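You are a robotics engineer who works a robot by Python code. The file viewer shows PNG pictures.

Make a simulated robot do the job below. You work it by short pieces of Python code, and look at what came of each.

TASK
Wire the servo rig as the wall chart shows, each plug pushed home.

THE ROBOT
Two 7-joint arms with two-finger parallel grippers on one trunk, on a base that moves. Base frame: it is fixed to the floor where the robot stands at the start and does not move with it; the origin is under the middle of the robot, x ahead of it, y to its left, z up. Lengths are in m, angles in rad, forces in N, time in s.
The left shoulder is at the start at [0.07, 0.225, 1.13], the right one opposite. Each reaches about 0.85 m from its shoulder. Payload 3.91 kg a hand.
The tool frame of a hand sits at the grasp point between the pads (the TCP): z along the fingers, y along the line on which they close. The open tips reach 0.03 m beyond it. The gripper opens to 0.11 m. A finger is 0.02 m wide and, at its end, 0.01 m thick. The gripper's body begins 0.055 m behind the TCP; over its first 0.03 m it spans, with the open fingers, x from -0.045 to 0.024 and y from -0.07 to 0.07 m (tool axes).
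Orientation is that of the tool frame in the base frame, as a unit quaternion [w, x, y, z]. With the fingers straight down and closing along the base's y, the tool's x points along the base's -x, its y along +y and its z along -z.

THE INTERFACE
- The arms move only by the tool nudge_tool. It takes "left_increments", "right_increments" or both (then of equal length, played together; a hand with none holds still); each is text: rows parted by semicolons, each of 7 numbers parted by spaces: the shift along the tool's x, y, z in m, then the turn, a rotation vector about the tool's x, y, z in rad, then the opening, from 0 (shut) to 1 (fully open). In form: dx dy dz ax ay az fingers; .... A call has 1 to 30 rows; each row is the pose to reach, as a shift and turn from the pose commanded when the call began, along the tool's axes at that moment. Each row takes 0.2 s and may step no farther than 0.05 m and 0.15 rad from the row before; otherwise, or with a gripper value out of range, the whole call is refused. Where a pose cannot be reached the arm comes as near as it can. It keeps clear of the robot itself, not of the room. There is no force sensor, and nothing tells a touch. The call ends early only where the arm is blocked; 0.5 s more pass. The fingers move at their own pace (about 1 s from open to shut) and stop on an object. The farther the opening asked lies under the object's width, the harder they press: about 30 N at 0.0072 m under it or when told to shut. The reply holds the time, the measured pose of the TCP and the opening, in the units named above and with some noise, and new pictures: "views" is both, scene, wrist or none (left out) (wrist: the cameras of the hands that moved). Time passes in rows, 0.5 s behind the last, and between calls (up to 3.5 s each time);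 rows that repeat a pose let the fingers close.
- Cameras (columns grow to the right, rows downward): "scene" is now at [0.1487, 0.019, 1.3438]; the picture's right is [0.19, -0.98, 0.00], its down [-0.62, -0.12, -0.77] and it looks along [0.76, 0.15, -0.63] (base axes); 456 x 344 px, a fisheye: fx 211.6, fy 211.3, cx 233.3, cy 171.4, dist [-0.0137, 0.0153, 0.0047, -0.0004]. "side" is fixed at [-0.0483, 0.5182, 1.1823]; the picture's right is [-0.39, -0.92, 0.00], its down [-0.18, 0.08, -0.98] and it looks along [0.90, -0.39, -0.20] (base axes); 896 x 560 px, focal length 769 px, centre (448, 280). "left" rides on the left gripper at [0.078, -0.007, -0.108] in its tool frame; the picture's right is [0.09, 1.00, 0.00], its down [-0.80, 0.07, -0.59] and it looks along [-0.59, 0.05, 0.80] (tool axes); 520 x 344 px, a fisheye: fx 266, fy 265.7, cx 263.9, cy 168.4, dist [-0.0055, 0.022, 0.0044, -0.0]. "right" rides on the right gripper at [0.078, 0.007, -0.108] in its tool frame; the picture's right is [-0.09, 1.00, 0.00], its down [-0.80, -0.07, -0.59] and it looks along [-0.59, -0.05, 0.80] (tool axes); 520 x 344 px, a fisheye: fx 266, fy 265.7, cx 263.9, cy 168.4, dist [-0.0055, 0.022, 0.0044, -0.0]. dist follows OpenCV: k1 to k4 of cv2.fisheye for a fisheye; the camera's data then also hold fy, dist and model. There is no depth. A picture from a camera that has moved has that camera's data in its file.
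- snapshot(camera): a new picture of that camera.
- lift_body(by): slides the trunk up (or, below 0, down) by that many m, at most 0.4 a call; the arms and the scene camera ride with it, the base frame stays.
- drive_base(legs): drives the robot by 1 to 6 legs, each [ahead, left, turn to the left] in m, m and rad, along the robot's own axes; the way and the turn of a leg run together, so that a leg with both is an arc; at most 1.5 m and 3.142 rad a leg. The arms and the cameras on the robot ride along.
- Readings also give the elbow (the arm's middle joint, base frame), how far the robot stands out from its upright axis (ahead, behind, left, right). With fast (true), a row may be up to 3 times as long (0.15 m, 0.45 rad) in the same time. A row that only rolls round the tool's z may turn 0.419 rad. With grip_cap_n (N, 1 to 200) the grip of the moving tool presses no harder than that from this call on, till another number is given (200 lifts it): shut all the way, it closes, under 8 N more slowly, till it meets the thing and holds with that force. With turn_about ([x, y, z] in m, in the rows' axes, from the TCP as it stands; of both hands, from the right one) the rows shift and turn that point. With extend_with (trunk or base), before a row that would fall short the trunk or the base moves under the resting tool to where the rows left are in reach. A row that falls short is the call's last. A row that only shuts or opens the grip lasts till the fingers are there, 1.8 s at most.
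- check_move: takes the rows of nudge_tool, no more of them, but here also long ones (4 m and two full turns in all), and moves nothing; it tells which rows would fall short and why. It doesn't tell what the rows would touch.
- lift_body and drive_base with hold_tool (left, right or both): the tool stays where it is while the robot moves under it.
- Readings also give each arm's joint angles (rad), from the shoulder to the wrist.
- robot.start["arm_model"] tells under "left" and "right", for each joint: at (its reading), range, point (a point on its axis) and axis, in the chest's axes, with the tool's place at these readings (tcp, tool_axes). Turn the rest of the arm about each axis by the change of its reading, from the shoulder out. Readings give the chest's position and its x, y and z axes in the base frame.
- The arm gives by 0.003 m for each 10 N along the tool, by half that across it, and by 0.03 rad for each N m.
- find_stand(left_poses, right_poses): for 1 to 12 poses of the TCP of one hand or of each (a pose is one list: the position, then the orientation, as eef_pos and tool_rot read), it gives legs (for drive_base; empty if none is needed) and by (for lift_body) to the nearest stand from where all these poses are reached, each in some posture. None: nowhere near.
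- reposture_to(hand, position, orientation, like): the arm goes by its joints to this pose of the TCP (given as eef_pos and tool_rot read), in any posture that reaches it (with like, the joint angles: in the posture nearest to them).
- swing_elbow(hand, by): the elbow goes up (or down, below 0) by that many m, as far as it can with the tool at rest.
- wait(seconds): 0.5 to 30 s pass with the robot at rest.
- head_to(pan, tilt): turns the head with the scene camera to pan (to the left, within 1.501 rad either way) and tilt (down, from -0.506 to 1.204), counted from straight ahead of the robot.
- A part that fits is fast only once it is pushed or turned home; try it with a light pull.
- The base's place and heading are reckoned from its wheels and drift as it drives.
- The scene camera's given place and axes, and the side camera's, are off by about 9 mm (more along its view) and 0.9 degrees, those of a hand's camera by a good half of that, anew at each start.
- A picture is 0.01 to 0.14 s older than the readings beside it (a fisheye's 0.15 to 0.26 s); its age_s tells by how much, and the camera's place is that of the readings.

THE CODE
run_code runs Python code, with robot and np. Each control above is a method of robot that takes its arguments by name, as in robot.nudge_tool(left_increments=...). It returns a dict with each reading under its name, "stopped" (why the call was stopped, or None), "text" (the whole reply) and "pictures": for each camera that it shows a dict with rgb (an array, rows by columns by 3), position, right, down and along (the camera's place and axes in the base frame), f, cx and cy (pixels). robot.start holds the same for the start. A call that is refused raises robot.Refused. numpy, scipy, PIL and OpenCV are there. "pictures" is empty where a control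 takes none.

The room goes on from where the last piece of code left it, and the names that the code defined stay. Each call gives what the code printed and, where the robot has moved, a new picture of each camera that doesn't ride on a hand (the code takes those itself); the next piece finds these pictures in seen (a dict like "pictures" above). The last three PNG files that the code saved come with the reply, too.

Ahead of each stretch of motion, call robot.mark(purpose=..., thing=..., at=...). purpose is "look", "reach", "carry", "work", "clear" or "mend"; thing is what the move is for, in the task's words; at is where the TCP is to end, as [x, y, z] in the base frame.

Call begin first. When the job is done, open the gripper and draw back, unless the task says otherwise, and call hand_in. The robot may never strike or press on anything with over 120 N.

Request:
begin()

```text
The code runs in /workdir/runs/start0.
time: 0.0
left_eef_pos: [0.4457, 0.2653, 1.1064]
left_tool_rot: [-0.002, -0.001, 1.0, 0.0]
left_finger_gap: 0.1103
left_joint angles: [2.768, 0.651, -2.429, 1.787, -1.463, 0.836, 2.346]
left_elbow: [0.1747, 0.3967, 1.3531]
right_eef_pos: [0.4823, -0.1725, 1.1946]
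right_tool_rot: [0.0, -0.001, 1.0, -0.001]
right_finger_gap: 0.1098
right_joint angles: [2.784, 0.175, -2.519, 1.405, -1.463, 1.225, 2.241]
right_elbow: [0.1872, -0.2629, 1.4032]
trunk travel left (down, up): [-0.625, 0.315]
robot x, y, heading: [0.0001, -0.0013, -0.002]
stands out: [0.534, 0.265, 0.478, 0.339]
chest position: [0.0035, 0.0003, 1.1305]
chest axes: [[1.0, 0.0, -0.0036], [0.0, 1.0, -0.0007], [0.0036, 0.0007, 1.0]]
head pan, tilt: [0.19, 0.682]
at 0 s; pictures: scene, side
```

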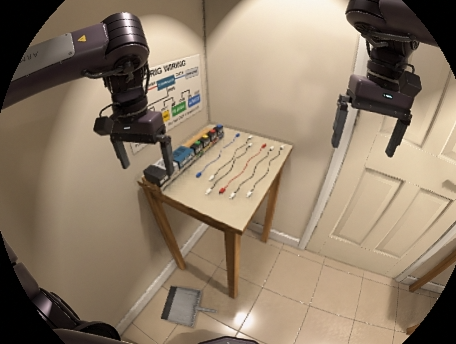

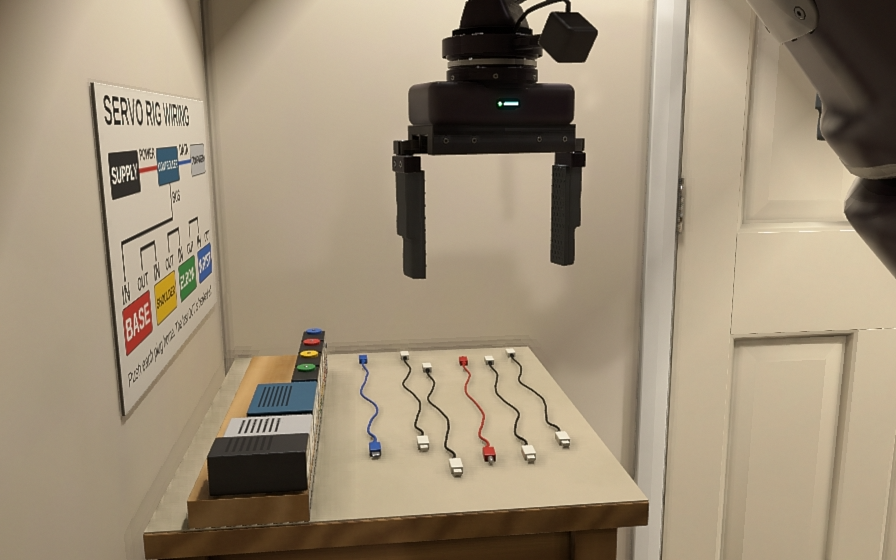

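```python
import numpy as np, cv2, pickle
from PIL import Image
print(robot.start.keys())
print(robot.start['arm_model'])
S={}
for c in ['scene','side','left','right']:
    r=robot.snapshot(camera=c)
    p=r['pictures'][c]; S[c]=p
    print(c,{k:v for k,v in p.items() if k!='rgb'})
def save(im,name,z=1,box=None):
    if box is not None: im=im[box[1]:box[3],box[0]:box[2]]
    im=cv2.resize(im,None,fx=z,fy=z,interpolation=cv2.INTER_CUBIC)
    Image.fromarray(im).save(name)
save(S['side']['rgb'],'a.png',3,(70,60,260,430))
save(S['scene']['rgb'],'b.png',5,(110,40,320,260))
save(np.vstack([S['left']['rgb'],S['right']['rgb']]),'c.png',2)
```

```text
dict_keys(['stopped', 'text', 'time', 'left_eef_pos', 'left_tool_rot', 'left_finger_gap', 'left_joint angles', 'left_elbow', 'right_eef_pos', 'right_tool_rot', 'right_finger_gap', 'right_joint angles', 'right_elbow', 'trunk travel left (down, up)', 'robot x, y, heading', 'stands out', 'chest position', 'chest axes', 'head pan, tilt', 'pictures', 'arm_model'])
{'left': {'at': [2.76739, 0.65048, -2.4295, 1.78792, -1.46328, 0.83601, 2.34555], 'range': [[-1.15192, 2.96706], [-0.40143, 2.56563], [-2.56563, 2.56563], [0.03491, 2.51327], [-1.46608, 1.46608], [-2.00713, 2.00713], [-3.00197, 3.00197]], 'point': [[0.0659, 0.1542, 0.0005], [0.0659, 0.2242, 0.0006], [0.0918, 0.2787, 0.0674], [0.1693, 0.3954, 0.2251], [0.3972, 0.223, 0.2207], [0.4364, 0.2629, 0.1707], [0.4367, 0.2629, 0.1157]], 'axis': [[0.0, -1.0, -0.0007], [-0.9321, -0.0002, 0.3621], [-0.2882, -0.605, -0.7422], [0.4431, 0.6029, -0.6635], [-0.4643, -0.4787, -0.7451], [-0.7149, 0.6992, -0.0038], [-0.006, -0.0007, 1.0]], 'slides': [False, False, False, False, False, False, False], 'tcp': [0.4375, 0.263, -0.0193], 'tool_axes': [[-1.0, -0.0004, -0.006], [-0.0004, 1.0, 0.0007], [0.006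, 0.0007, -1.0]]}, 'right': {'at': [2.7845, 0.17383, -2.51834, 1.40534, -1.46276, 1.22522, 2.2417], 'range': [[-1.15192, 2.96706], [-0.40143, 2.56563], [-2.56563, 2.56563], [0.03491, 2.51327], [-1.46608, 1.46608], [-2.00713, 2.00713], [-3.00197, 3.00197]], 'point': [[0.0659, -0.1558, 0.0003], [0.0659, -0.2258, 0.0003], [0.0966, -0.2414, 0.0834], [0.1841, -0.2663, 0.2737], [0.4282, -0.1181, 0.2837], [0.4722, -0.1734, 0.2585], [0.4725, -0.1733, 0.2035]], 'axis': [[0.0, -1.0, -0.0007], [0.9382, 0.0002, -0.3462], [0.341, -0.1735, 0.9239], [-0.4991, 0.7995, 0.3343], [0.2051, -0.2659, 0.9419], [0.7832, 0.6217, 0.005], [0.0058, 0.0007, -1.0]], 'slides': [False, False, False, False, False, False, False], 'tcp': [0.4733, -0.1732, 0.0685], 'tool_axes': [[-1.0, 0.0, -0.0058], [0.0, 1.0, 0.0007], [0.0058, 0.0007, -1.0]]}}
scene {'position': array([0.1487, 0.019 , 1.3438]), 'right': array([ 0.1898, -0.9818,  0.    ]), 'down': array([-0.6221, -0.1202, -0.7737]), 'along': array([ 0.7596,  0.1469, -0.6336]), 'f': 211.6, 'cx': 233.3, 'cy': 171.4, 'fy': 211.3, 'dist': array([-0.0137,  0.0153,  0.0047, -0.0004]), 'model': 'fisheye', 'age_s': 0.196}
side {'position': array([-0.0483,  0.5182,  1.1823]), 'right': array([-0.3932, -0.9195,  0.    ]), 'down': array([-0.1821,  0.0779, -0.9802]), 'along': array([ 0.9012, -0.3854, -0.198 ]), 'f': 769.3, 'cx': 448.0, 'cy': 280.0, 'age_s': 0.072}
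left {'position': array([0.3674, 0.2573, 1.2163]), 'right': array([-0.0877,  0.9962, -0.0015]), 'down': array([0.8023, 0.0714, 0.5927]), 'along': array([ 0.5905,  0.0508, -0.8055]), 'f': 266.0, 'cx': 263.9, 'cy': 168.4, 'fy': 265.7, 'dist': array([-0.0055,  0.022 ,  0.0044, -0.    ]), 'model': 'fisheye', 'age_s': 0.217}
right {'position': array([ 0.4059, -0.1646,  1.3025]), 'right': array([ 8.87e-02,  9.96e-01, -1.00e-04]), 'down': array([ 0.8015, -0.0713,  0.5936]), 'along': array([ 0.5914, -0.0527, -0.8047]), 'f': 266.0, 'cx': 263.9, 'cy': 168.4, 'fy': 265.7, 'dist': array([-0.0055,  0.022 ,  0.0044, -0.    ]), 'model': 'fisheye', 'age_s': 0.223}
at 0 s; pictures: a.png, b.png, c.png
```

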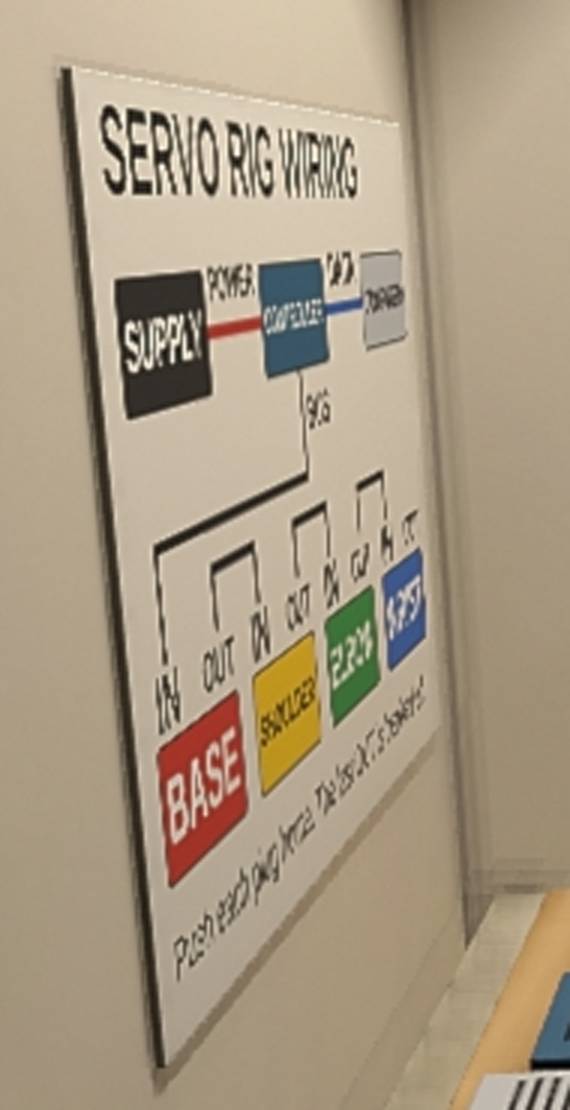

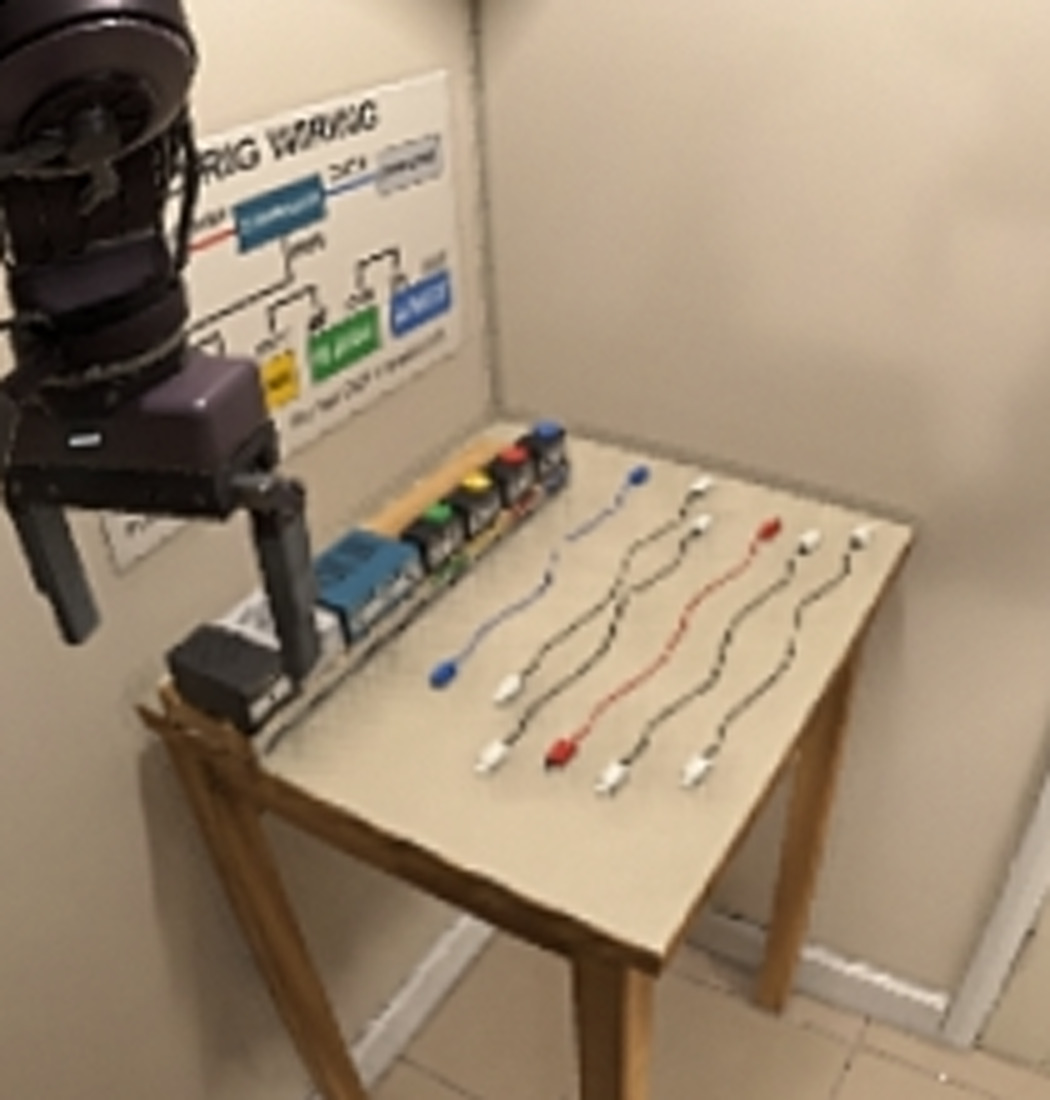

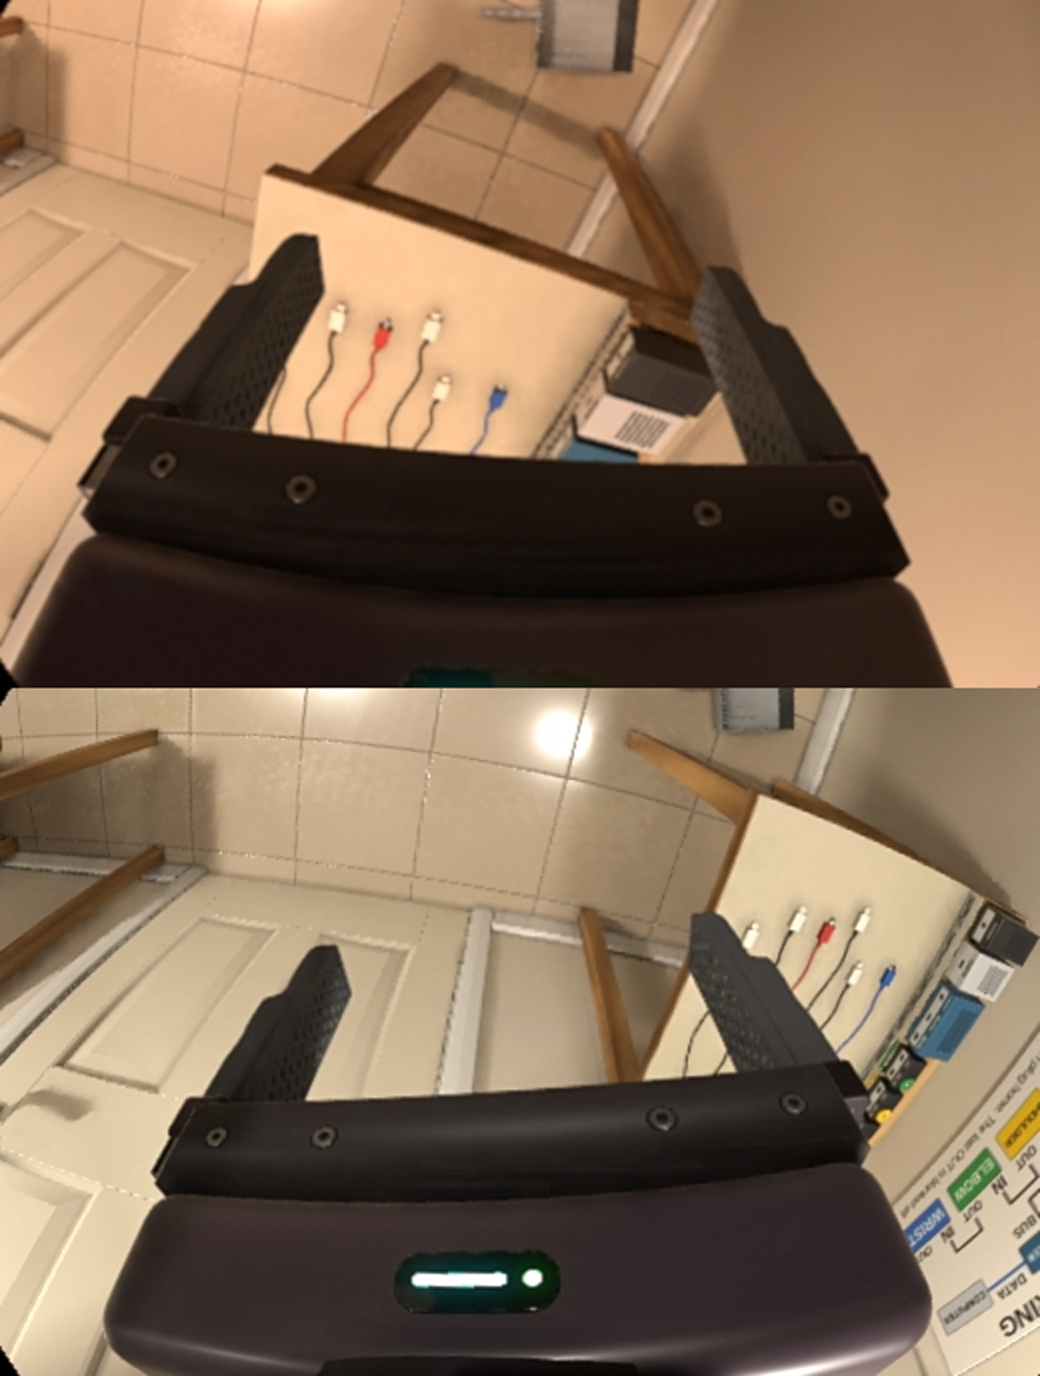

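```python
from scipy.spatial.transform import Rotation as Rot
np.set_printoptions(precision=4,suppress=True,linewidth=160)
def camR(p):
    R=np.array([p['right'],p['down'],p['along']],float).T
    u,s,vt=np.linalg.svd(R); return u@vt
def ray(p,uv):
    x=(uv[0]-p['cx'])/p['f']; y=(uv[1]-p['cy'])/p.get('fy',p['f'])
    if p.get('model')=='fisheye':
        td=np.hypot(x,y); k=p['dist']; t=td
        for i in range(20):
            g=t*(1+k[0]*t**2+k[1]*t**4+k[2]*t**6+k[3]*t**8)-td
            t-=g/(1+3*k[0]*t**2+5*k[1]*t**4+7*k[2]*t**6+9*k[3]*t**8)
        d=np.array([np.sin(t)*x/max(td,1e-12),np.sin(t)*y/max(td,1e-12),np.cos(t)])
    else:
        d=np.array([x,y,1.]); d/=np.linalg.norm(d)
    return np.array(p['position'],float),camR(p)@d
def proj(p,X):
    X=np.asarray(X,float); c=(X-p['position'])@camR(p)
    if p.get('model')=='fisheye':
        r=np.hypot(c[...,0],c[...,1]); t=np.arctan2(r,c[...,2]); k=p['dist']
        td=t*(1+k[0]*t**2+k[1]*t**4+k[2]*t**6+k[3]*t**8)
        x=c[...,0]*td/np.maximum(r,1e-12); y=c[...,1]*td/np.maximum(r,1e-12)
    else:
        x=c[...,0]/c[...,2]; y=c[...,1]/c[...,2]
    return np.stack([x*p['f']+p['cx'],y*p.get('fy',p['f'])+p['cy']],-1)
def tri(obs):
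    A=np.zeros((3,3));b=np.zeros(3);rs=[]
    for p,uv in obs:
        o,d=ray(p,uv); M=np.eye(3)-np.outer(d,d); A+=M; b+=M@o; rs.append((o,M))
    X=np.linalg.solve(A,b)
    return X,np.array([np.linalg.norm(M@(X-o)) for o,M in rs])
def onz(p,uv,z):
    o,d=ray(p,uv); return o+d*(z-o[2])/d[2]
sc=lambda x,y:(110+(x+.5)/5-.5,40+(y+.5)/5-.5)
L=lambda x,y:((x+.5)/2-.5,(y+.5)/2-.5)
Rr=lambda x,y:((x+.5)/2-.5,(y-688+.5)/2-.5)
pts={
'cornerNR':[('scene',sc(663,950)),('side',(647,502)),('left',L(266,177)),('right',Rr(757,795))],
'cornerFR':[('scene',sc(912,525)),('side',(528,347))],
'cornerNL':[('scene',sc(138,705)),('side',(144,534))],
'blueN':[('scene',sc(443,675)),('side',(375,449)),('left',L(498,398)),('right',Rr(888,976))],
'w1N':[('scene',sc(510,688)),('side',(423,442)),('left',L(441,391)),('right',Rr(854,975))],
'w2N':[('scene',sc(492,756)),('side',(456,465)),('left',L(432,328)),('right',Rr(861,922))],
'redN':[('scene',sc(562,751)),('side',(489,453)),('left',L(383,336)),('right',Rr(826,933))],
'w3N':[('scene',sc(612,776)),('side',(529,452)),('left',L(338,320)),('right',Rr(797,921))],
'w4N':[('scene',sc(696,770)),('side',(562,437)),('right',Rr(750,938))],
'blueF':[('scene',sc(637,476)),('side',(362,359))],
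'w1F':[('scene',sc(700,486)),('side',(404,355))],
'w2F':[('scene',sc(700,525)),('side',(427,367))],
'redF':[('scene',sc(769,528)),('side',(463,360))],
'w3F':[('scene',sc(808,541)),('side',(489,359))],
'w4F':[('scene',sc(859,537)),('side',(511,352))],
'green':[('scene',sc(439,513)),('side',(306,367)),('right',Rr(907,1086))],
'yellow':[('scene',sc(477,482)),('side',(309,353)),('right',Rr(884,1116))],
'red':[('scene',sc(514,455)),('side',(311,342))],
'blue':[('scene',sc(547,429)),('side',(313,331))],
}
P0={}
for k,o in pts.items():
    X,e=tri([(S[c],uv) for c,uv in o]); P0[k]=X; print(k,X,e)
save(S['side']['rgb'],'a.png',3,(170,310,600,540))
save(S['right']['rgb'][::-1,::-1],'b.png',5,(0,0,200,300))
```

```text
cornerNR [0.5151 0.0546 0.8151] [0.0081 0.0083 0.0072 0.0093]
cornerFR [ 1.0475 -0.099   0.8123] [0.0025 0.0025]
cornerNL [0.6616 0.5197 0.808 ] [0.0026 0.0026]
blueN [0.7351 0.2658 0.8171] [0.0055 0.0078 0.0082 0.0089]
w1N [0.729  0.2089 0.8191] [0.0062 0.0082 0.0092 0.0085]
w2N [0.6546 0.2004 0.8196] [0.0074 0.008  0.0077 0.0081]
redN [0.6677 0.1535 0.8205] [0.0065 0.0086 0.0081 0.0078]
w3N [0.6504 0.1122 0.8222] [0.0082 0.0085 0.0092 0.008 ]
w4N [0.6722 0.0603 0.818 ] [0.0048 0.0081 0.0089]
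blueF [1.0813 0.1814 0.8147] [0.0036 0.0036]
w1F [1.0693 0.115  0.817 ] [0.0034 0.0034]
w2F [0.9934 0.1054 0.8183] [0.0033 0.0033]
redF [1.0023 0.0409 0.8185] [0.0038 0.0038]
w3F [0.9859 0.0034 0.8199] [0.0043 0.0043]
w4F [ 1.0025 -0.0443  0.8208] [0.0045 0.0045]
green [0.8736 0.3149 0.8767] [0.0006 0.007  0.0072]
yellow [0.9296 0.2979 0.877 ] [0.0008 0.0075 0.008 ]
red [0.9898 0.2825 0.8781] [0.0038 0.0038]
blue [1.0488 0.2656 0.8775] [0.0039 0.0039]
at 0 s; pictures: a.png, b.png
```

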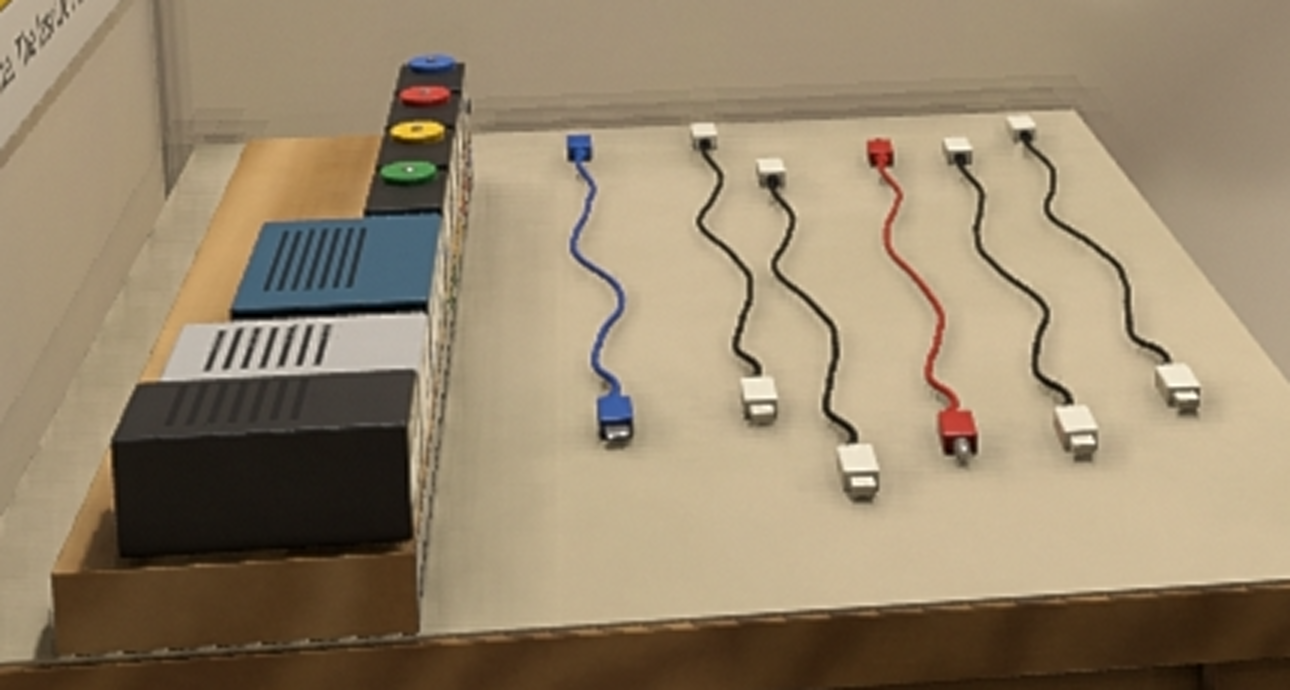

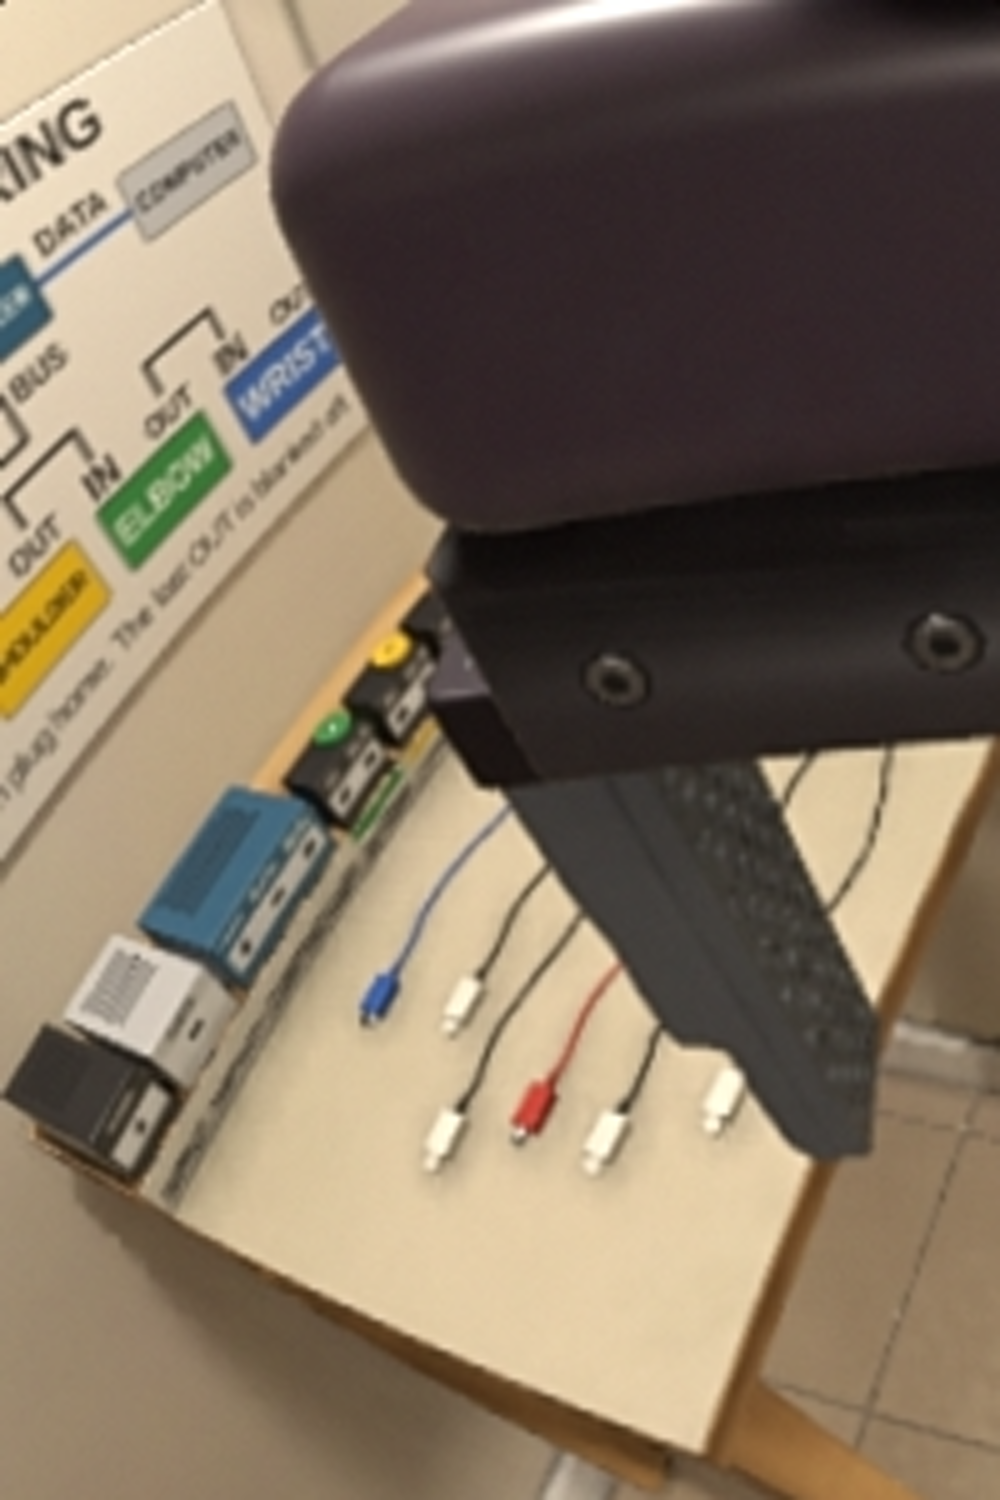

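```python
O=np.array([0.515,0.055,0]); th=-0.279
U=np.array([np.cos(th),np.sin(th),0]); V=np.array([-np.sin(th),np.cos(th),0]); Z=np.array([0,0,1.])
def uvz(X): X=np.asarray(X)-O; return np.stack([X@U,X@V,X@Z],-1)
def W(u,v,z): return O+u*U+v*V+z*Z
for k,X in P0.items(): print(k,uvz(X))
for n,uv in dict(legNR=(234,298),legNL=(183,269),legFR=(264,242),doorframe=(302,249),wallL=(120,338),wallL2=(175,275),door=(400,283),othleg=(410,291),othleg2=(411,331),panhandle=(216,311),pan=(162,318),pan2=(195,328),basefront=(232,338)).items():
    print(n,uvz(onz(S['scene'],uv,0)))
for n,uv in dict(l1=(157,738),l2=(160,855),legNR=(632,738),legFR=(588,912),df=(482,912),df2=(200,870)).items():
    print(n,uvz(onz(S['right'],Rr(*uv),0)))
print('chart', uvz(tri([(S['scene'],sc(446,72)),(S['side'],(203,101))])[0]), uvz(tri([(S['scene'],sc(117,573)),(S['side'],(124,415))])[0]))
print('corner', uvz(tri([(S['scene'],sc(495,410)),(S['side'],(227,365))])[0]))
def toolR(yaw,pitch=0):
    # -x of tool points along heading yaw (base frame), fingers down; pitch>0 leans the fingertips forward
    f=np.array([np.cos(yaw),np.sin(yaw),0]); l=np.array([-np.sin(yaw),np.cos(yaw),0])
    z=-Z*np.cos(pitch)+f*np.sin(pitch); return np.array([np.cross(l,z),l,z]).T
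def q_of(R): q=Rot.from_matrix(R).as_quat(); return [q[3],q[0],q[1],q[2]]
def R_of(q): return Rot.from_quat([q[1],q[2],q[3],q[0]]).as_matrix()
def pose(u,v,z,yawdeg,pitch=0): return [float(a) for a in list(W(u,v,z))+q_of(toolR(th+np.radians(yawdeg),pitch))]
ps=[pose(0.04,0.31,0.875,90),pose(0.49,0.31,0.875,90),pose(0.11,0.09,0.84,180),pose(0.15,0.26,0.84,180),pose(0.51,0.27,0.84,0),pose(0.5,0.04,0.84,0)]
for h in ['left','right']:
    r=robot.find_stand(**{h+'_poses':ps}); print(h,r['text'])
save(S['scene']['rgb'],'a.png',3)
```

```text
cornerNR [ 0.0002 -0.0004  0.8151]
cornerFR [ 0.5543 -0.0014  0.8123]
cornerNL [0.013  0.4871 0.808 ]
blueN [0.1535 0.2633 0.8171]
w1N [0.1634 0.2069 0.8191]
w2N [0.0942 0.1783 0.8196]
redN [0.1197 0.1367 0.8205]
w3N [0.1144 0.0923 0.8222]
w4N [0.1497 0.0484 0.818 ]
blueF [0.5096 0.2775 0.8147]
w1F [0.5163 0.2104 0.817 ]
w2F [0.446  0.1802 0.8183]
redF [0.4723 0.1207 0.8185]
w3F [0.4669 0.0801 0.8199]
w4F [0.496  0.0388 0.8208]
green [0.2732 0.3486 0.8767]
yellow [0.3317 0.3477 0.877 ]
red [0.3938 0.3495 0.8781]
blue [0.4552 0.3495 0.8775]
legNR [0.0092 0.0382 0.    ]
legNL [0.0274 0.4371 0.    ]
legFR [0.4908 0.0342 0.    ]
doorframe [ 0.546  -0.2503  0.    ]
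wallL [-0.623   0.4966  0.    ]
wallL2 [-0.0405  0.4583  0.    ]
door [ 0.5042 -1.1149  0.    ]
othleg [ 0.4561 -1.2179  0.    ]
othleg2 [ 0.1415 -1.241   0.    ]
panhandle [-0.1209  0.0948  0.    ]
pan [-0.3406  0.3546 -0.    ]
pan2 [-0.2821  0.1483  0.    ]
basefront [-0.2315 -0.0708  0.    ]
l1 [ 0.1487 -1.2149  0.    ]
l2 [ 0.4945 -1.2343  0.    ]
legNR [0.0232 0.0214 0.    ]
legFR [0.4989 0.0259 0.    ]
df [ 0.553  -0.2522  0.    ]
df2 [ 0.5322 -1.0916  0.    ]
chart [0.5392 0.5035 1.213 ] [0.046  0.5057 0.913 ]
corner [0.6002 0.5053 0.7932]
left legs: [[0.525, -0.3, 0.0], [0.0, 0.0, -0.262]]
by: 0.0
right legs: [[0.525, -0.225, 0.0], [0.0, 0.0, 1.571]]
by: 0.0
at 0 s; pictures: scene, side, a.png
```

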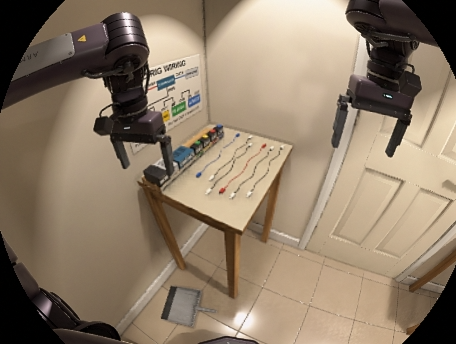

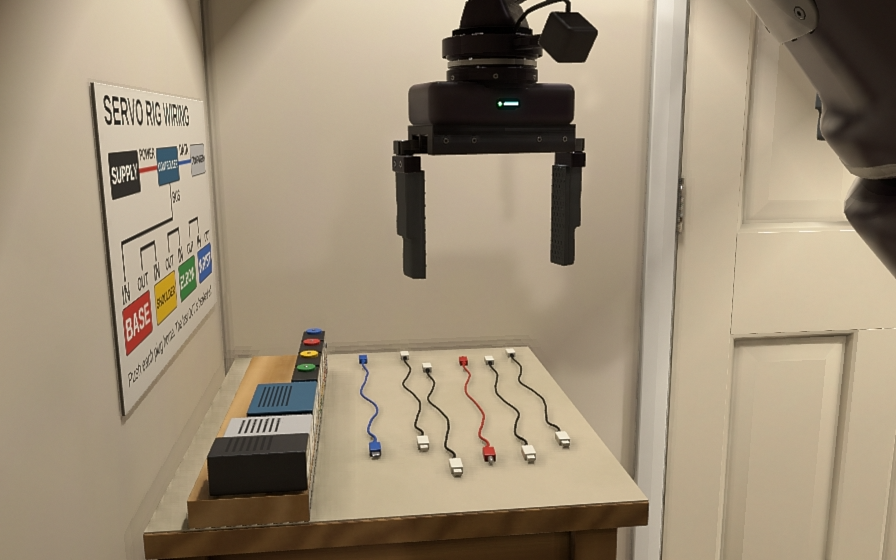

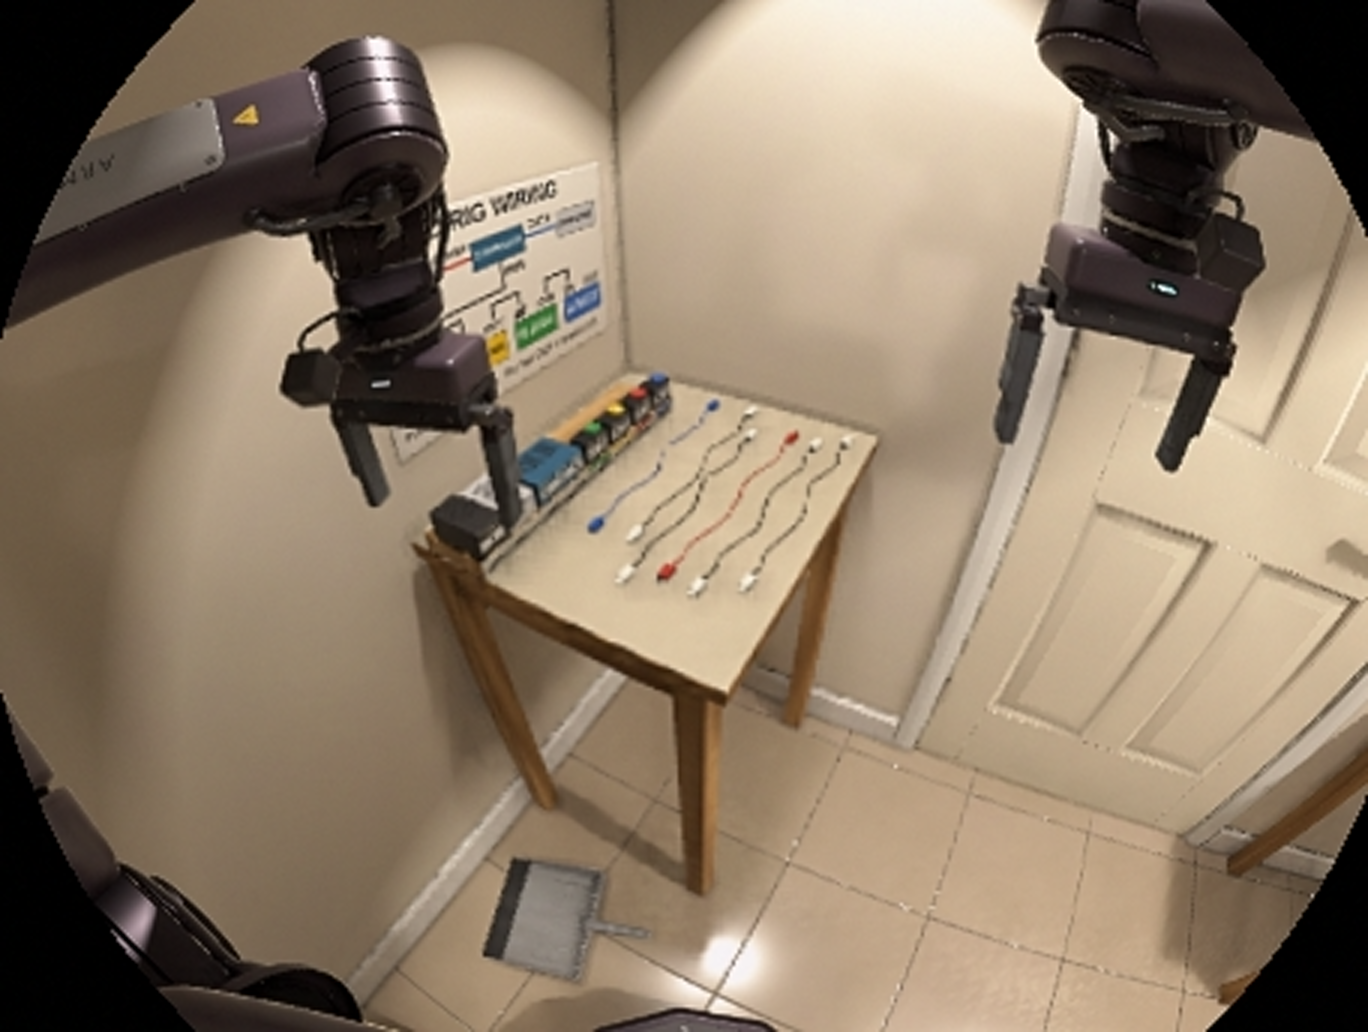

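```python
AM=robot.start['arm_model']
def rotm(a,t):
    K=np.array([[0,-a[2],a[1]],[a[2],0,-a[0]],[-a[1],a[0],0]]); return np.eye(3)+np.sin(t)*K+(1-np.cos(t))*K@K
MD={}
for h in AM:
    m=AM[h]; ax=np.array(m['axis']); ax/=np.linalg.norm(ax,axis=1)[:,None]
    T=np.array(m['tool_axes']).T; u_,s_,v_=np.linalg.svd(T)
    MD[h]=dict(at=np.array(m['at']),rng=np.array(m['range']),pt=np.array(m['point']),ax=ax,tcp=np.array(m['tcp']),T=u_@v_)
def fk(h,q):
    m=MD[h]; R=np.eye(3); t=np.zeros(3); P=[];A=[]
    for i in range(7):
        P.append(R@m['pt'][i]+t); A.append(R@m['ax'][i])
        Ri=rotm(m['ax'][i],q[i]-m['at'][i]); t=t+R@(m['pt'][i]-Ri@m['pt'][i]); R=R@Ri
    return R@m['tcp']+t,R@m['T'],np.array(P),np.array(A)
def ik(h,p,R,q0,it=60,w=0.0):
    m=MD[h]; q=np.array(q0,float); lo,hi=m['rng'].T; mid=(lo+hi)/2; half=(hi-lo)/2
    for k in range(it):
        x,Rx,P,A=fk(h,q); e=np.r_[p-x,0.3*Rot.from_matrix(R@Rx.T).as_rotvec()]
        if np.linalg.norm(e)<2e-4 and (w==0 or k>it*0.6): break
        J=np.vstack([np.cross(A,x-P).T,0.3*A.T]); free=np.ones(7)
        for _ in range(3):
            Jf=J*free; Ji=Jf.T@np.linalg.inv(Jf@Jf.T+2e-4*np.eye(6)); dq=Ji@e
            if w and k<it*0.6: dq+=(np.eye(7)-Ji@Jf)@(-w*((q-mid)/half)**5*free)
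            bad=((q<=lo+1e-6)&(dq<0))|((q>=hi-1e-6)&(dq>0))
            if not (bad&(free>0)).any(): break
            free[bad]=0
        n=np.abs(dq).max(); q=np.clip(q+dq*min(1,0.3/max(n,1e-9)),lo,hi)
    x,Rx,P,A=fk(h,q); e=np.r_[p-x,0.3*Rot.from_matrix(R@Rx.T).as_rotvec()]
    return q,np.linalg.norm(e)
print(fk('right',np.zeros(7))[0],fk('right',np.zeros(7))[1]); print(fk('right',np.zeros(7))[2]);print(fk('right',np.zeros(7))[3])
def Rz(a): return rotm(Z,a)
def toChest(st,u,v,z,yaw,pitch=0):
    cu,cv,H,cz=st; Rc=Rz(np.radians(H))
    return Rc.T@np.array([u-cu,v-cv,z-cz]), Rc.T@toolR(np.radians(yaw),pitch)
def fromChest(st,P):
    cu,cv,H,cz=st; return P@Rz(np.radians(H)).T+np.array([cu,cv,cz])
rs=np.random.RandomState(0)
st=(0.087,-0.27,106,1.13)
for key in [(0.04,0.30,0.875,90),(0.49,0.30,0.875,90),(0.11,0.09,0.84,180),(0.51,0.27,0.84,0)]:
    print(key); sols=[]
    for t in range(60):
        lo,hi=MD['right']['rng'].T
        q,e=ik('right',*toChest(st,*key),rs.uniform(lo,hi),it=80,w=0.3)
        if e<1e-3 and not any(np.abs(q-s).max()<0.4 for s in sols): sols.append(q); print('  ',q.round(2),'elbow',fromChest(st,fk('right',q)[2][3]).round(2))
print(robot.check_move(right_increments="0 0 0.1 0 0 1.5 1; 0 0 0.1 0 0 -1.5 1"))
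```

```text
[ 0.0689 -0.2252 -0.8498] [[-1.      0.0002  0.0036]
 [ 0.0002  1.      0.0008]
 [-0.0036  0.0008 -1.    ]]
[[ 0.0659 -0.1558  0.0003]
 [ 0.0659 -0.2258  0.0002]
 [ 0.0662 -0.2257 -0.0897]
 [ 0.0869 -0.2256 -0.2997]
 [ 0.0679 -0.2254 -0.5848]
 [ 0.0681 -0.2253 -0.6598]
 [ 0.0684 -0.2253 -0.7148]]
[[ 0.     -1.     -0.0007]
 [-1.     -0.     -0.0036]
 [ 0.0036  0.0008 -1.    ]
 [-0.0001 -1.     -0.0008]
 [-1.      0.0002 -0.0035]
 [-0.0002 -1.     -0.0008]
 [ 0.0036  0.0008 -1.    ]]
(0.04, 0.3, 0.875, 90)
   [ 1.79  0.33 -1.92  1.27 -1.37  0.28  2.79] elbow [0.28 0.15 1.19]
(0.49, 0.3, 0.875, 90)
   [-0.59  2.13  0.07  1.47 -1.02  0.51  2.09] elbow [0.5  0.03 1.25]
   [ 2.08  1.31 -2.2   1.35 -1.47  0.15  1.86] elbow [0.54 0.02 1.17]
   [2.39 0.41 2.51 1.58 0.22 0.72 2.84] elbow [0.36 0.08 1.32]
   [ 1.84  0.1   1.87  1.4   1.29  0.32 -2.8 ] elbow [0.25 0.15 1.2 ]
(0.11, 0.09, 0.84, 180)
   [ 1.88  0.64 -2.01  2.24 -1.23  0.05  1.84] elbow [0.38 0.13 1.2 ]
   [-1.13  2.57  0.99  2.25 -1.09  0.1   1.87] elbow [0.36 0.13 1.23]
(0.51, 0.27, 0.84, 0)
   [-0.55  2.27 -0.29  1.6  -0.6   0.56 -2.43] elbow [0.48 0.03 1.28]
   [ 1.9   0.17  2.01  1.52  1.09  0.35 -1.42] elbow [0.27 0.14 1.22]
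   [ 1.74  1.45 -1.85  1.42 -1.47  0.04 -2.9 ] elbow [ 0.56 -0.01  1.13]
{'stopped': None, 'text': 'right hand would fall short: row 1, 2 (row 1: joint 5, 7 at its end (1 is at the shoulder); short by 0.058 m and 0.873 rad; another posture of the arm reaches the last pose; with extend_with the robot looks for a place from which the rows are in reach)', 'right hand would fall short': 'row 1, 2 (row 1: joint 5, 7 at its end (1 is at the shoulder); short by 0.058 m and 0.873 rad; another posture of the arm reaches the last pose; with extend_with the robot looks for a place from which the rows are in reach)', 'pictures': {}}
at 0 s; pictures: scene, side
```

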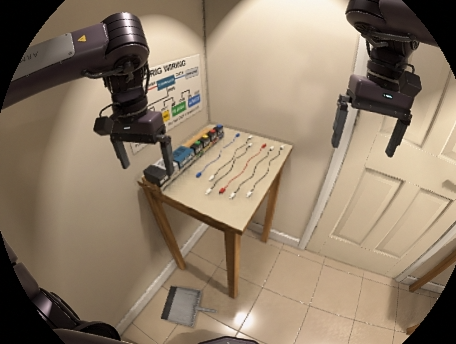

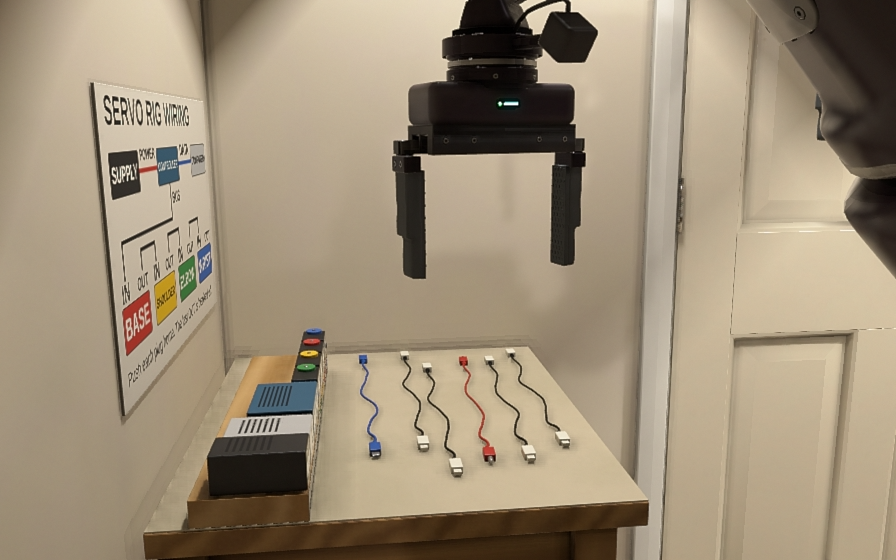

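```python
keys=[(0.04,0.29,0.875,90),(0.25,0.29,0.875,90),(0.47,0.29,0.875,90),(0.51,0.27,0.84,0),(0.5,0.04,0.84,0),(0.3,0.1,0.9,90),(0.15,0.05,0.84,180),(0.09,0.18,0.84,180),(0.15,0.26,0.84,180)]
lo,hi=MD['right']['rng'].T
for pitch in [0,0.2]:
  for st in [(0.05,-0.29,95,1.25),(0.05,-0.29,95,1.33),(0.05,-0.29,90,1.29),(0.08,-0.29,105,1.29)]:
    print(st,pitch); q=np.array([0.5,0.2,0,1.2,0,-1.6,0])
    for key in keys:
        q,e=ik('right',*toChest(st,*key,pitch),q,it=80,w=0.3)
        print('  ',key,q.round(2),round(e,4),'marg',np.minimum(q-lo,hi-q).min().round(2),'elbow',fromChest(st,fk('right',q)[2][3]).round(2))
```

```text
.02]
   (0.25, 0.29, 0.875, 90) [ 0.43  0.05 -0.03  1.41  0.21 -1.85 -0.11] 0.0 marg 0.16 elbow [ 0.27 -0.06  0.99]
   (0.47, 0.29, 0.875, 90) [ 0.51  0.25  0.38  1.22  0.09 -1.79 -0.46] 0.0 marg 0.22 elbow [ 0.34 -0.04  1.01]
   (0.51, 0.27, 0.84, 0) [ 0.52  0.3   0.33  1.07  0.67 -1.69  0.55] 0.0 marg 0.31 elbow [ 0.35 -0.04  1.01]
   (0.5, 0.04, 0.84, 0) [-0.18  0.04  0.66  1.95  0.47 -1.87  0.55] 0.0 marg 0.14 elbow [ 0.3  -0.24  0.95]
   (0.3, 0.1, 0.9, 90) [-0.16 -0.03  0.19  2.18  0.   -2.01 -0.1 ] 0.0033 marg 0.0 elbow [ 0.27 -0.23  0.95]
   (0.15, 0.05, 0.84, 180) [-0.27  0.16 -0.39  2.13  0.14 -1.83 -1.21] 0.0 marg 0.18 elbow [ 0.31 -0.26  0.96]
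   (0.09, 0.18, 0.84, 180) [ 0.18 -0.01 -0.43  1.65  0.25 -1.83 -1.3 ] 0.0 marg 0.18 elbow [ 0.25 -0.13  0.96]
   (0.15, 0.26, 0.84, 180) [ 0.35 -0.04 -0.2   1.42  0.16 -1.78 -1.44] 0.0 marg 0.23 elbow [ 0.24 -0.08  0.98]
(0.05, -0.29, 95, 1.33) 0
   (0.04, 0.29, 0.875, 90) [ 0.58 -0.18 -0.28  0.94 -0.16 -1.54  0.57] 0.0 marg 0.22 elbow [ 0.2  -0.03  1.09]
   (0.25, 0.29, 0.875, 90) [ 0.41  0.03  0.12  1.21 -0.42 -1.63  0.38] 0.0 marg 0.37 elbow [ 0.27 -0.07  1.06]
   (0.47, 0.29, 0.875, 90) [ 0.54  0.33  0.45  0.91 -0.72 -1.52  0.26] 0.0 marg 0.48 elbow [ 0.36 -0.04  1.1 ]
   (0.51, 0.27, 0.84, 0) [ 0.49  0.28  0.48  0.91  0.02 -1.47  1.08] 0.0 marg 0.54 elbow [ 0.35 -0.05  1.09]
   (0.5, 0.04, 0.84, 0) [-0.11 -0.1   0.81  1.77  0.11 -1.63  0.73] 0.0 marg 0.3 elbow [ 0.25 -0.22  1.03]
   (0.3, 0.1, 0.9, 90) [-0.24  0.03  0.09  2.01  0.26 -1.79 -0.25] 0.0 marg 0.22 elbow [ 0.29 -0.25  1.03]
   (0.15, 0.05, 0.84, 180) [-0.32  0.1  -0.3   1.93 -0.11 -1.6  -1.05] 0.0 marg 0.41 elbow [ 0.3  -0.28  1.04]
   (0.09, 0.18, 0.84, 180) [ 0.14 -0.05 -0.32  1.46 -0.1  -1.61 -1.05] 0.0 marg 0.35 elbow [ 0.24 -0.15  1.04]
   (0.15, 0.26, 0.84, 180) [ 0.36 -0.03 -0.11  1.19 -0.37 -1.55 -1.  ] 0.0 marg 0.37 elbow [ 0.25 -0.08  1.06]
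(0.05, -0.29, 90, 1.29) 0
   (0.04, 0.29, 0.875, 90) [ 0.64 -0.26 -0.32  0.92 -0.14 -1.61  0.55] 0.0 marg 0.14 elbow [ 0.19 -0.04  1.07]
   (0.25, 0.29, 0.875, 90) [ 0.48 -0.03  0.01  1.23 -0.22 -1.72  0.23] 0.0 marg 0.29 elbow [ 0.27 -0.07  1.03]
   (0.47, 0.29, 0.875, 90) [ 0.6   0.23  0.37  0.99 -0.47 -1.64  0.03] 0.0 marg 0.37 elbow [ 0.35 -0.04  1.06]
   (0.51, 0.27, 0.84, 0) [ 0.58  0.22  0.33  0.93  0.34 -1.55  0.83] 0.0 marg 0.46 elbow [ 0.35 -0.05  1.06]
   (0.5, 0.04, 0.84, 0) [-0.13  0.03  0.54  1.83  0.5  -1.75  0.54] 0.0 marg 0.25 elbow [ 0.29 -0.24  0.99]
   (0.3, 0.1, 0.9, 90) [-0.14  0.11 -0.04  2.04  0.3  -1.91 -0.23] 0.0 marg 0.09 elbow [ 0.31 -0.24  0.99]
   (0.15, 0.05, 0.84, 180) [-0.23  0.13 -0.45  1.98  0.09 -1.72 -1.19] 0.0 marg 0.28 elbow [ 0.31 -0.27  1.  ]
   (0.09, 0.18, 0.84, 180) [ 0.2  -0.08 -0.46  1.48  0.14 -1.71 -1.24] 0.0 marg 0.3 elbow [ 0.24 -0.15  1.  ]
   (0.15, 0.26, 0.84, 180) [ 0.4  -0.1  -0.22  1.23 -0.06 -1.64 -1.27] 0.0 marg 0.3 elbow [ 0.24 -0.09  1.02]
(0.08, -0.29, 105, 1.29) 0
   (0.04, 0.29, 0.875, 90) [ 0.48 -0.1  -0.25  1.22  0.23 -1.71  0.3 ] 0.0 marg 0.3 elbow [ 0.21 -0.03  1.04]
   (0.25, 0.29, 0.875, 90) [ 0.27  0.08  0.12  1.5   0.21 -1.79 -0.08] 0.0 marg 0.22 elbow [ 0.28 -0.06  1.01]
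   (0.47, 0.29, 0.875, 90) [ 0.32  0.25  0.59  1.34  0.1  -1.74 -0.46] 0.0 marg 0.26 elbow [ 0.33 -0.04  1.02]
   (0.51, 0.27, 0.84, 0) [ 0.34  0.29  0.56  1.19  0.68 -1.65  0.53] 0.0 marg 0.36 elbow [ 0.34 -0.04  1.03]
   (0.5, 0.04, 0.84, 0) [-0.25 -0.08  0.8   1.95  0.72 -1.76  0.32] 0.0 marg 0.25 elbow [ 0.29 -0.23  1.  ]
   (0.3, 0.1, 0.9, 90) [-0.36  0.1   0.14  2.21  0.46 -1.9  -0.28] 0.0 marg 0.11 elbow [ 0.34 -0.24  1.  ]
   (0.15, 0.05, 0.84, 180) [-0.39  0.18 -0.34  2.11  0.25 -1.69 -1.17] 0.0 marg 0.32 elbow [ 0.35 -0.25  1.01]
   (0.09, 0.18, 0.84, 180) [ 0.07  0.02 -0.32  1.66  0.26 -1.74 -1.25] 0.0 marg 0.27 elbow [ 0.27 -0.13  0.99]
   (0.15, 0.26, 0.84, 180) [ 0.23  0.   -0.07  1.47  0.14 -1.7  -1.38] 0.0 marg 0.3 elbow [ 0.26 -0.08  1.  ]
(0.05, -0.29, 95, 1.25) 0.2
   (0.04, 0.29, 0.875, 90) [ 0.48 -0.11 -0.44  1.33  0.15 -1.64  0.39] 0.0 marg 0.29 elbow [ 0.22 -0.06  1.  ]
   (0.25, 0.29, 0.875, 90) [ 0.3   0.03 -0.    1.58  0.14 -1.68 -0.05] 0.0 marg 0.32 elbow [ 0.27 -0.1   0.97]
   (0.47, 0.29, 0.875, 90) [ 0.42  0.15  0.52  1.39  0.01 -1.65 -0.46] 0.0 marg 0.36 elbow [ 0.31 -0.06  0.99]
   (0.51, 0.27, 0.84, 0) [ 0.44  0.34  0.15  1.16  0.68 -1.64  0.69] 0.0 marg 0.37 elbow [ 0.36 -0.06  1.  ]
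   (0.5, 0.04, 0.84, 0) [-0.34  0.15  0.47  2.02  0.54 -1.74  0.72] 0.0 marg 0.27 elbow [ 0.33 -0.28  0.97]
   (0.3, 0.1, 0.9, 90) [-0.3   0.14  0.02  2.28  0.51 -1.81 -0.36] 0.0 marg 0.19 elbow [ 0.32 -0.27  0.96]
   (0.15, 0.05, 0.84, 180) [-0.34  0.02 -0.3   2.15  0.52 -1.78 -1.7 ] 0.0 marg 0.23 elbow [ 0.28 -0.29  0.96]
   (0.09, 0.18, 0.84, 180) [ 0.11 -0.13 -0.27  1.69  0.44 -1.78 -1.62] 0.0 marg 0.23 elbow [ 0.22 -0.16  0.96]
   (0.15, 0.26, 0.84, 180) [ 0.33 -0.16  0.    1.44  0.23 -1.75 -1.67] 0.0 marg 0.24 elbow [ 0.21 -0.09  0.98]
(0.05, -0.29, 95, 1.33) 0.2
   (0.04, 0.29, 0.875, 90) [ 0.46 -0.08 -0.43  1.14 -0.15 -1.42  0.67] 0.0 marg 0.32 elbow [ 0.22 -0.06  1.07]
   (0.25, 0.29, 0.875, 90) [ 0.3   0.1   0.07  1.36 -0.61 -1.44  0.61] 0.0 marg 0.5 elbow [ 0.29 -0.09  1.05]
   (0.47, 0.29, 0.875, 90) [ 0.4   0.32  0.49  1.09 -0.83 -1.34  0.35] 0.0 marg 0.64 elbow [ 0.36 -0.07  1.08]
   (0.51, 0.27, 0.84, 0) [ 0.4   0.31  0.26  1.    0.14 -1.42  1.16] 0.0 marg 0.59 elbow [ 0.35 -0.07  1.08]
   (0.5, 0.04, 0.84, 0) [-0.3   0.01  0.57  1.83  0.18 -1.5   0.94] 0.0 marg 0.41 elbow [ 0.29 -0.28  1.04]
   (0.3, 0.1, 0.9, 90) [-0.36 -0.12  0.22  2.11 -0.07 -1.55 -0.1 ] 0.0 marg 0.28 elbow [ 0.25 -0.29  1.04]
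   (0.15, 0.05, 0.84, 180) [-0.39 -0.22  0.04  1.94 -0.44 -1.54 -1.16] 0.0 marg 0.18 elbow [ 0.21 -0.3   1.05]
   (0.09, 0.18, 0.84, 180) [ 0.09 -0.19 -0.01  1.48 -0.52 -1.55 -0.93] 0.0 marg 0.21 elbow [ 0.21 -0.16  1.04]
   (0.15, 0.26, 0.84, 180) [ 0.4  -0.06  0.15  1.11 -0.9  -1.47 -0.71] 0.0 marg 0.34 elbow [ 0.24 -0.07  1.06]
(0.05, -0.29, 90, 1.29) 0.2
   (0.04, 0.29, 0.875, 90) [ 0.53 -0.16 -0.47  1.13 -0.15 -1.5   0.64] 0.0 marg 0.24 elbow [ 0.22 -0.06  1.05]
   (0.25, 0.29, 0.875, 90) [ 0.36  0.01  0.01  1.39 -0.47 -1.55  0.46] 0.0 marg 0.41 elbow [ 0.28 -0.1   1.02]
   (0.47, 0.29, 0.875, 90) [ 0.49  0.23  0.45  1.14 -0.76 -1.48  0.26] 0.0 marg 0.53 elbow [ 0.35 -0.07  1.04]
   (0.51, 0.27, 0.84, 0) [ 0.48  0.29  0.14  1.03  0.18 -1.51  1.13] 0.0 marg 0.5 elbow [ 0.36 -0.07  1.05]
   (0.5, 0.04, 0.84, 0) [-0.27  0.11  0.4   1.9   0.34 -1.62  0.88] 0.0 marg 0.38 elbow [ 0.32 -0.29  1.  ]
   (0.3, 0.1, 0.9, 90) [-0.27  0.06 -0.02  2.15  0.35 -1.69 -0.3 ] 0.0 marg 0.32 elbow [ 0.29 -0.28  1.  ]
   (0.15, 0.05, 0.84, 180) [-0.33 -0.09 -0.27  2.01  0.29 -1.66 -1.63] 0.0 marg 0.31 elbow [ 0.24 -0.3   1.  ]
   (0.09, 0.18, 0.84, 180) [ 0.12 -0.21 -0.25  1.53  0.2  -1.65 -1.5 ] 0.0 marg 0.19 elbow [ 0.21 -0.17  1.  ]
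   (0.15, 0.26, 0.84, 180) [ 0.37 -0.21  0.03  1.25 -0.15 -1.62 -1.38] 0.0 marg 0.19 elbow [ 0.21 -0.1   1.02]
(0.08, -0.29, 105, 1.29) 0.2
   (0.04, 0.29, 0.875, 90) [ 0.38 -0.02 -0.36  1.38  0.17 -1.58  0.44] 0.0 marg 0.38 elbow [ 0.24 -0.05  1.02]
   (0.25, 0.29, 0.875, 90) [ 0.15  0.05  0.15  1.65  0.08 -1.61  0.02] 0.0 marg 0.4 elbow [ 0.28 -0.1   1.  ]
   (0.47, 0.29, 0.875, 90) [ 0.27  0.12  0.75  1.49 -0.1  -1.59 -0.39] 0.0 marg 0.41 elbow [ 0.31 -0.06  1.01]
   (0.51, 0.27, 0.84, 0) [ 0.24  0.33  0.38  1.26  0.67 -1.58  0.71] 0.0 marg 0.43 elbow [ 0.36 -0.06  1.02]
   (0.5, 0.04, 0.84, 0) [-0.42 -0.02  0.6   2.01  0.77 -1.6   0.5 ] 0.0 marg 0.38 elbow [ 0.31 -0.27  1.01]
   (0.3, 0.1, 0.9, 90) [-0.47  0.09  0.06  2.29  0.76 -1.66 -0.49] 0.0 marg 0.23 elbow [ 0.34 -0.27  1.01]
   (0.15, 0.05, 0.84, 180) [-0.46 -0.08 -0.2   2.12  0.61 -1.61 -1.78] 0.0 marg 0.32 elbow [ 0.28 -0.29  1.01]
   (0.09, 0.18, 0.84, 180) [ 0.01 -0.15 -0.13  1.7   0.44 -1.66 -1.61] 0.0 marg 0.26 elbow [ 0.23 -0.16  0.99]
   (0.15, 0.26, 0.84, 180) [ 0.22 -0.15  0.16  1.5   0.18 -1.67 -1.62] 0.0 marg 0.25 elbow [ 0.22 -0.1   1.  ]
at 0 s; pictures: none, as the robot has not moved
```

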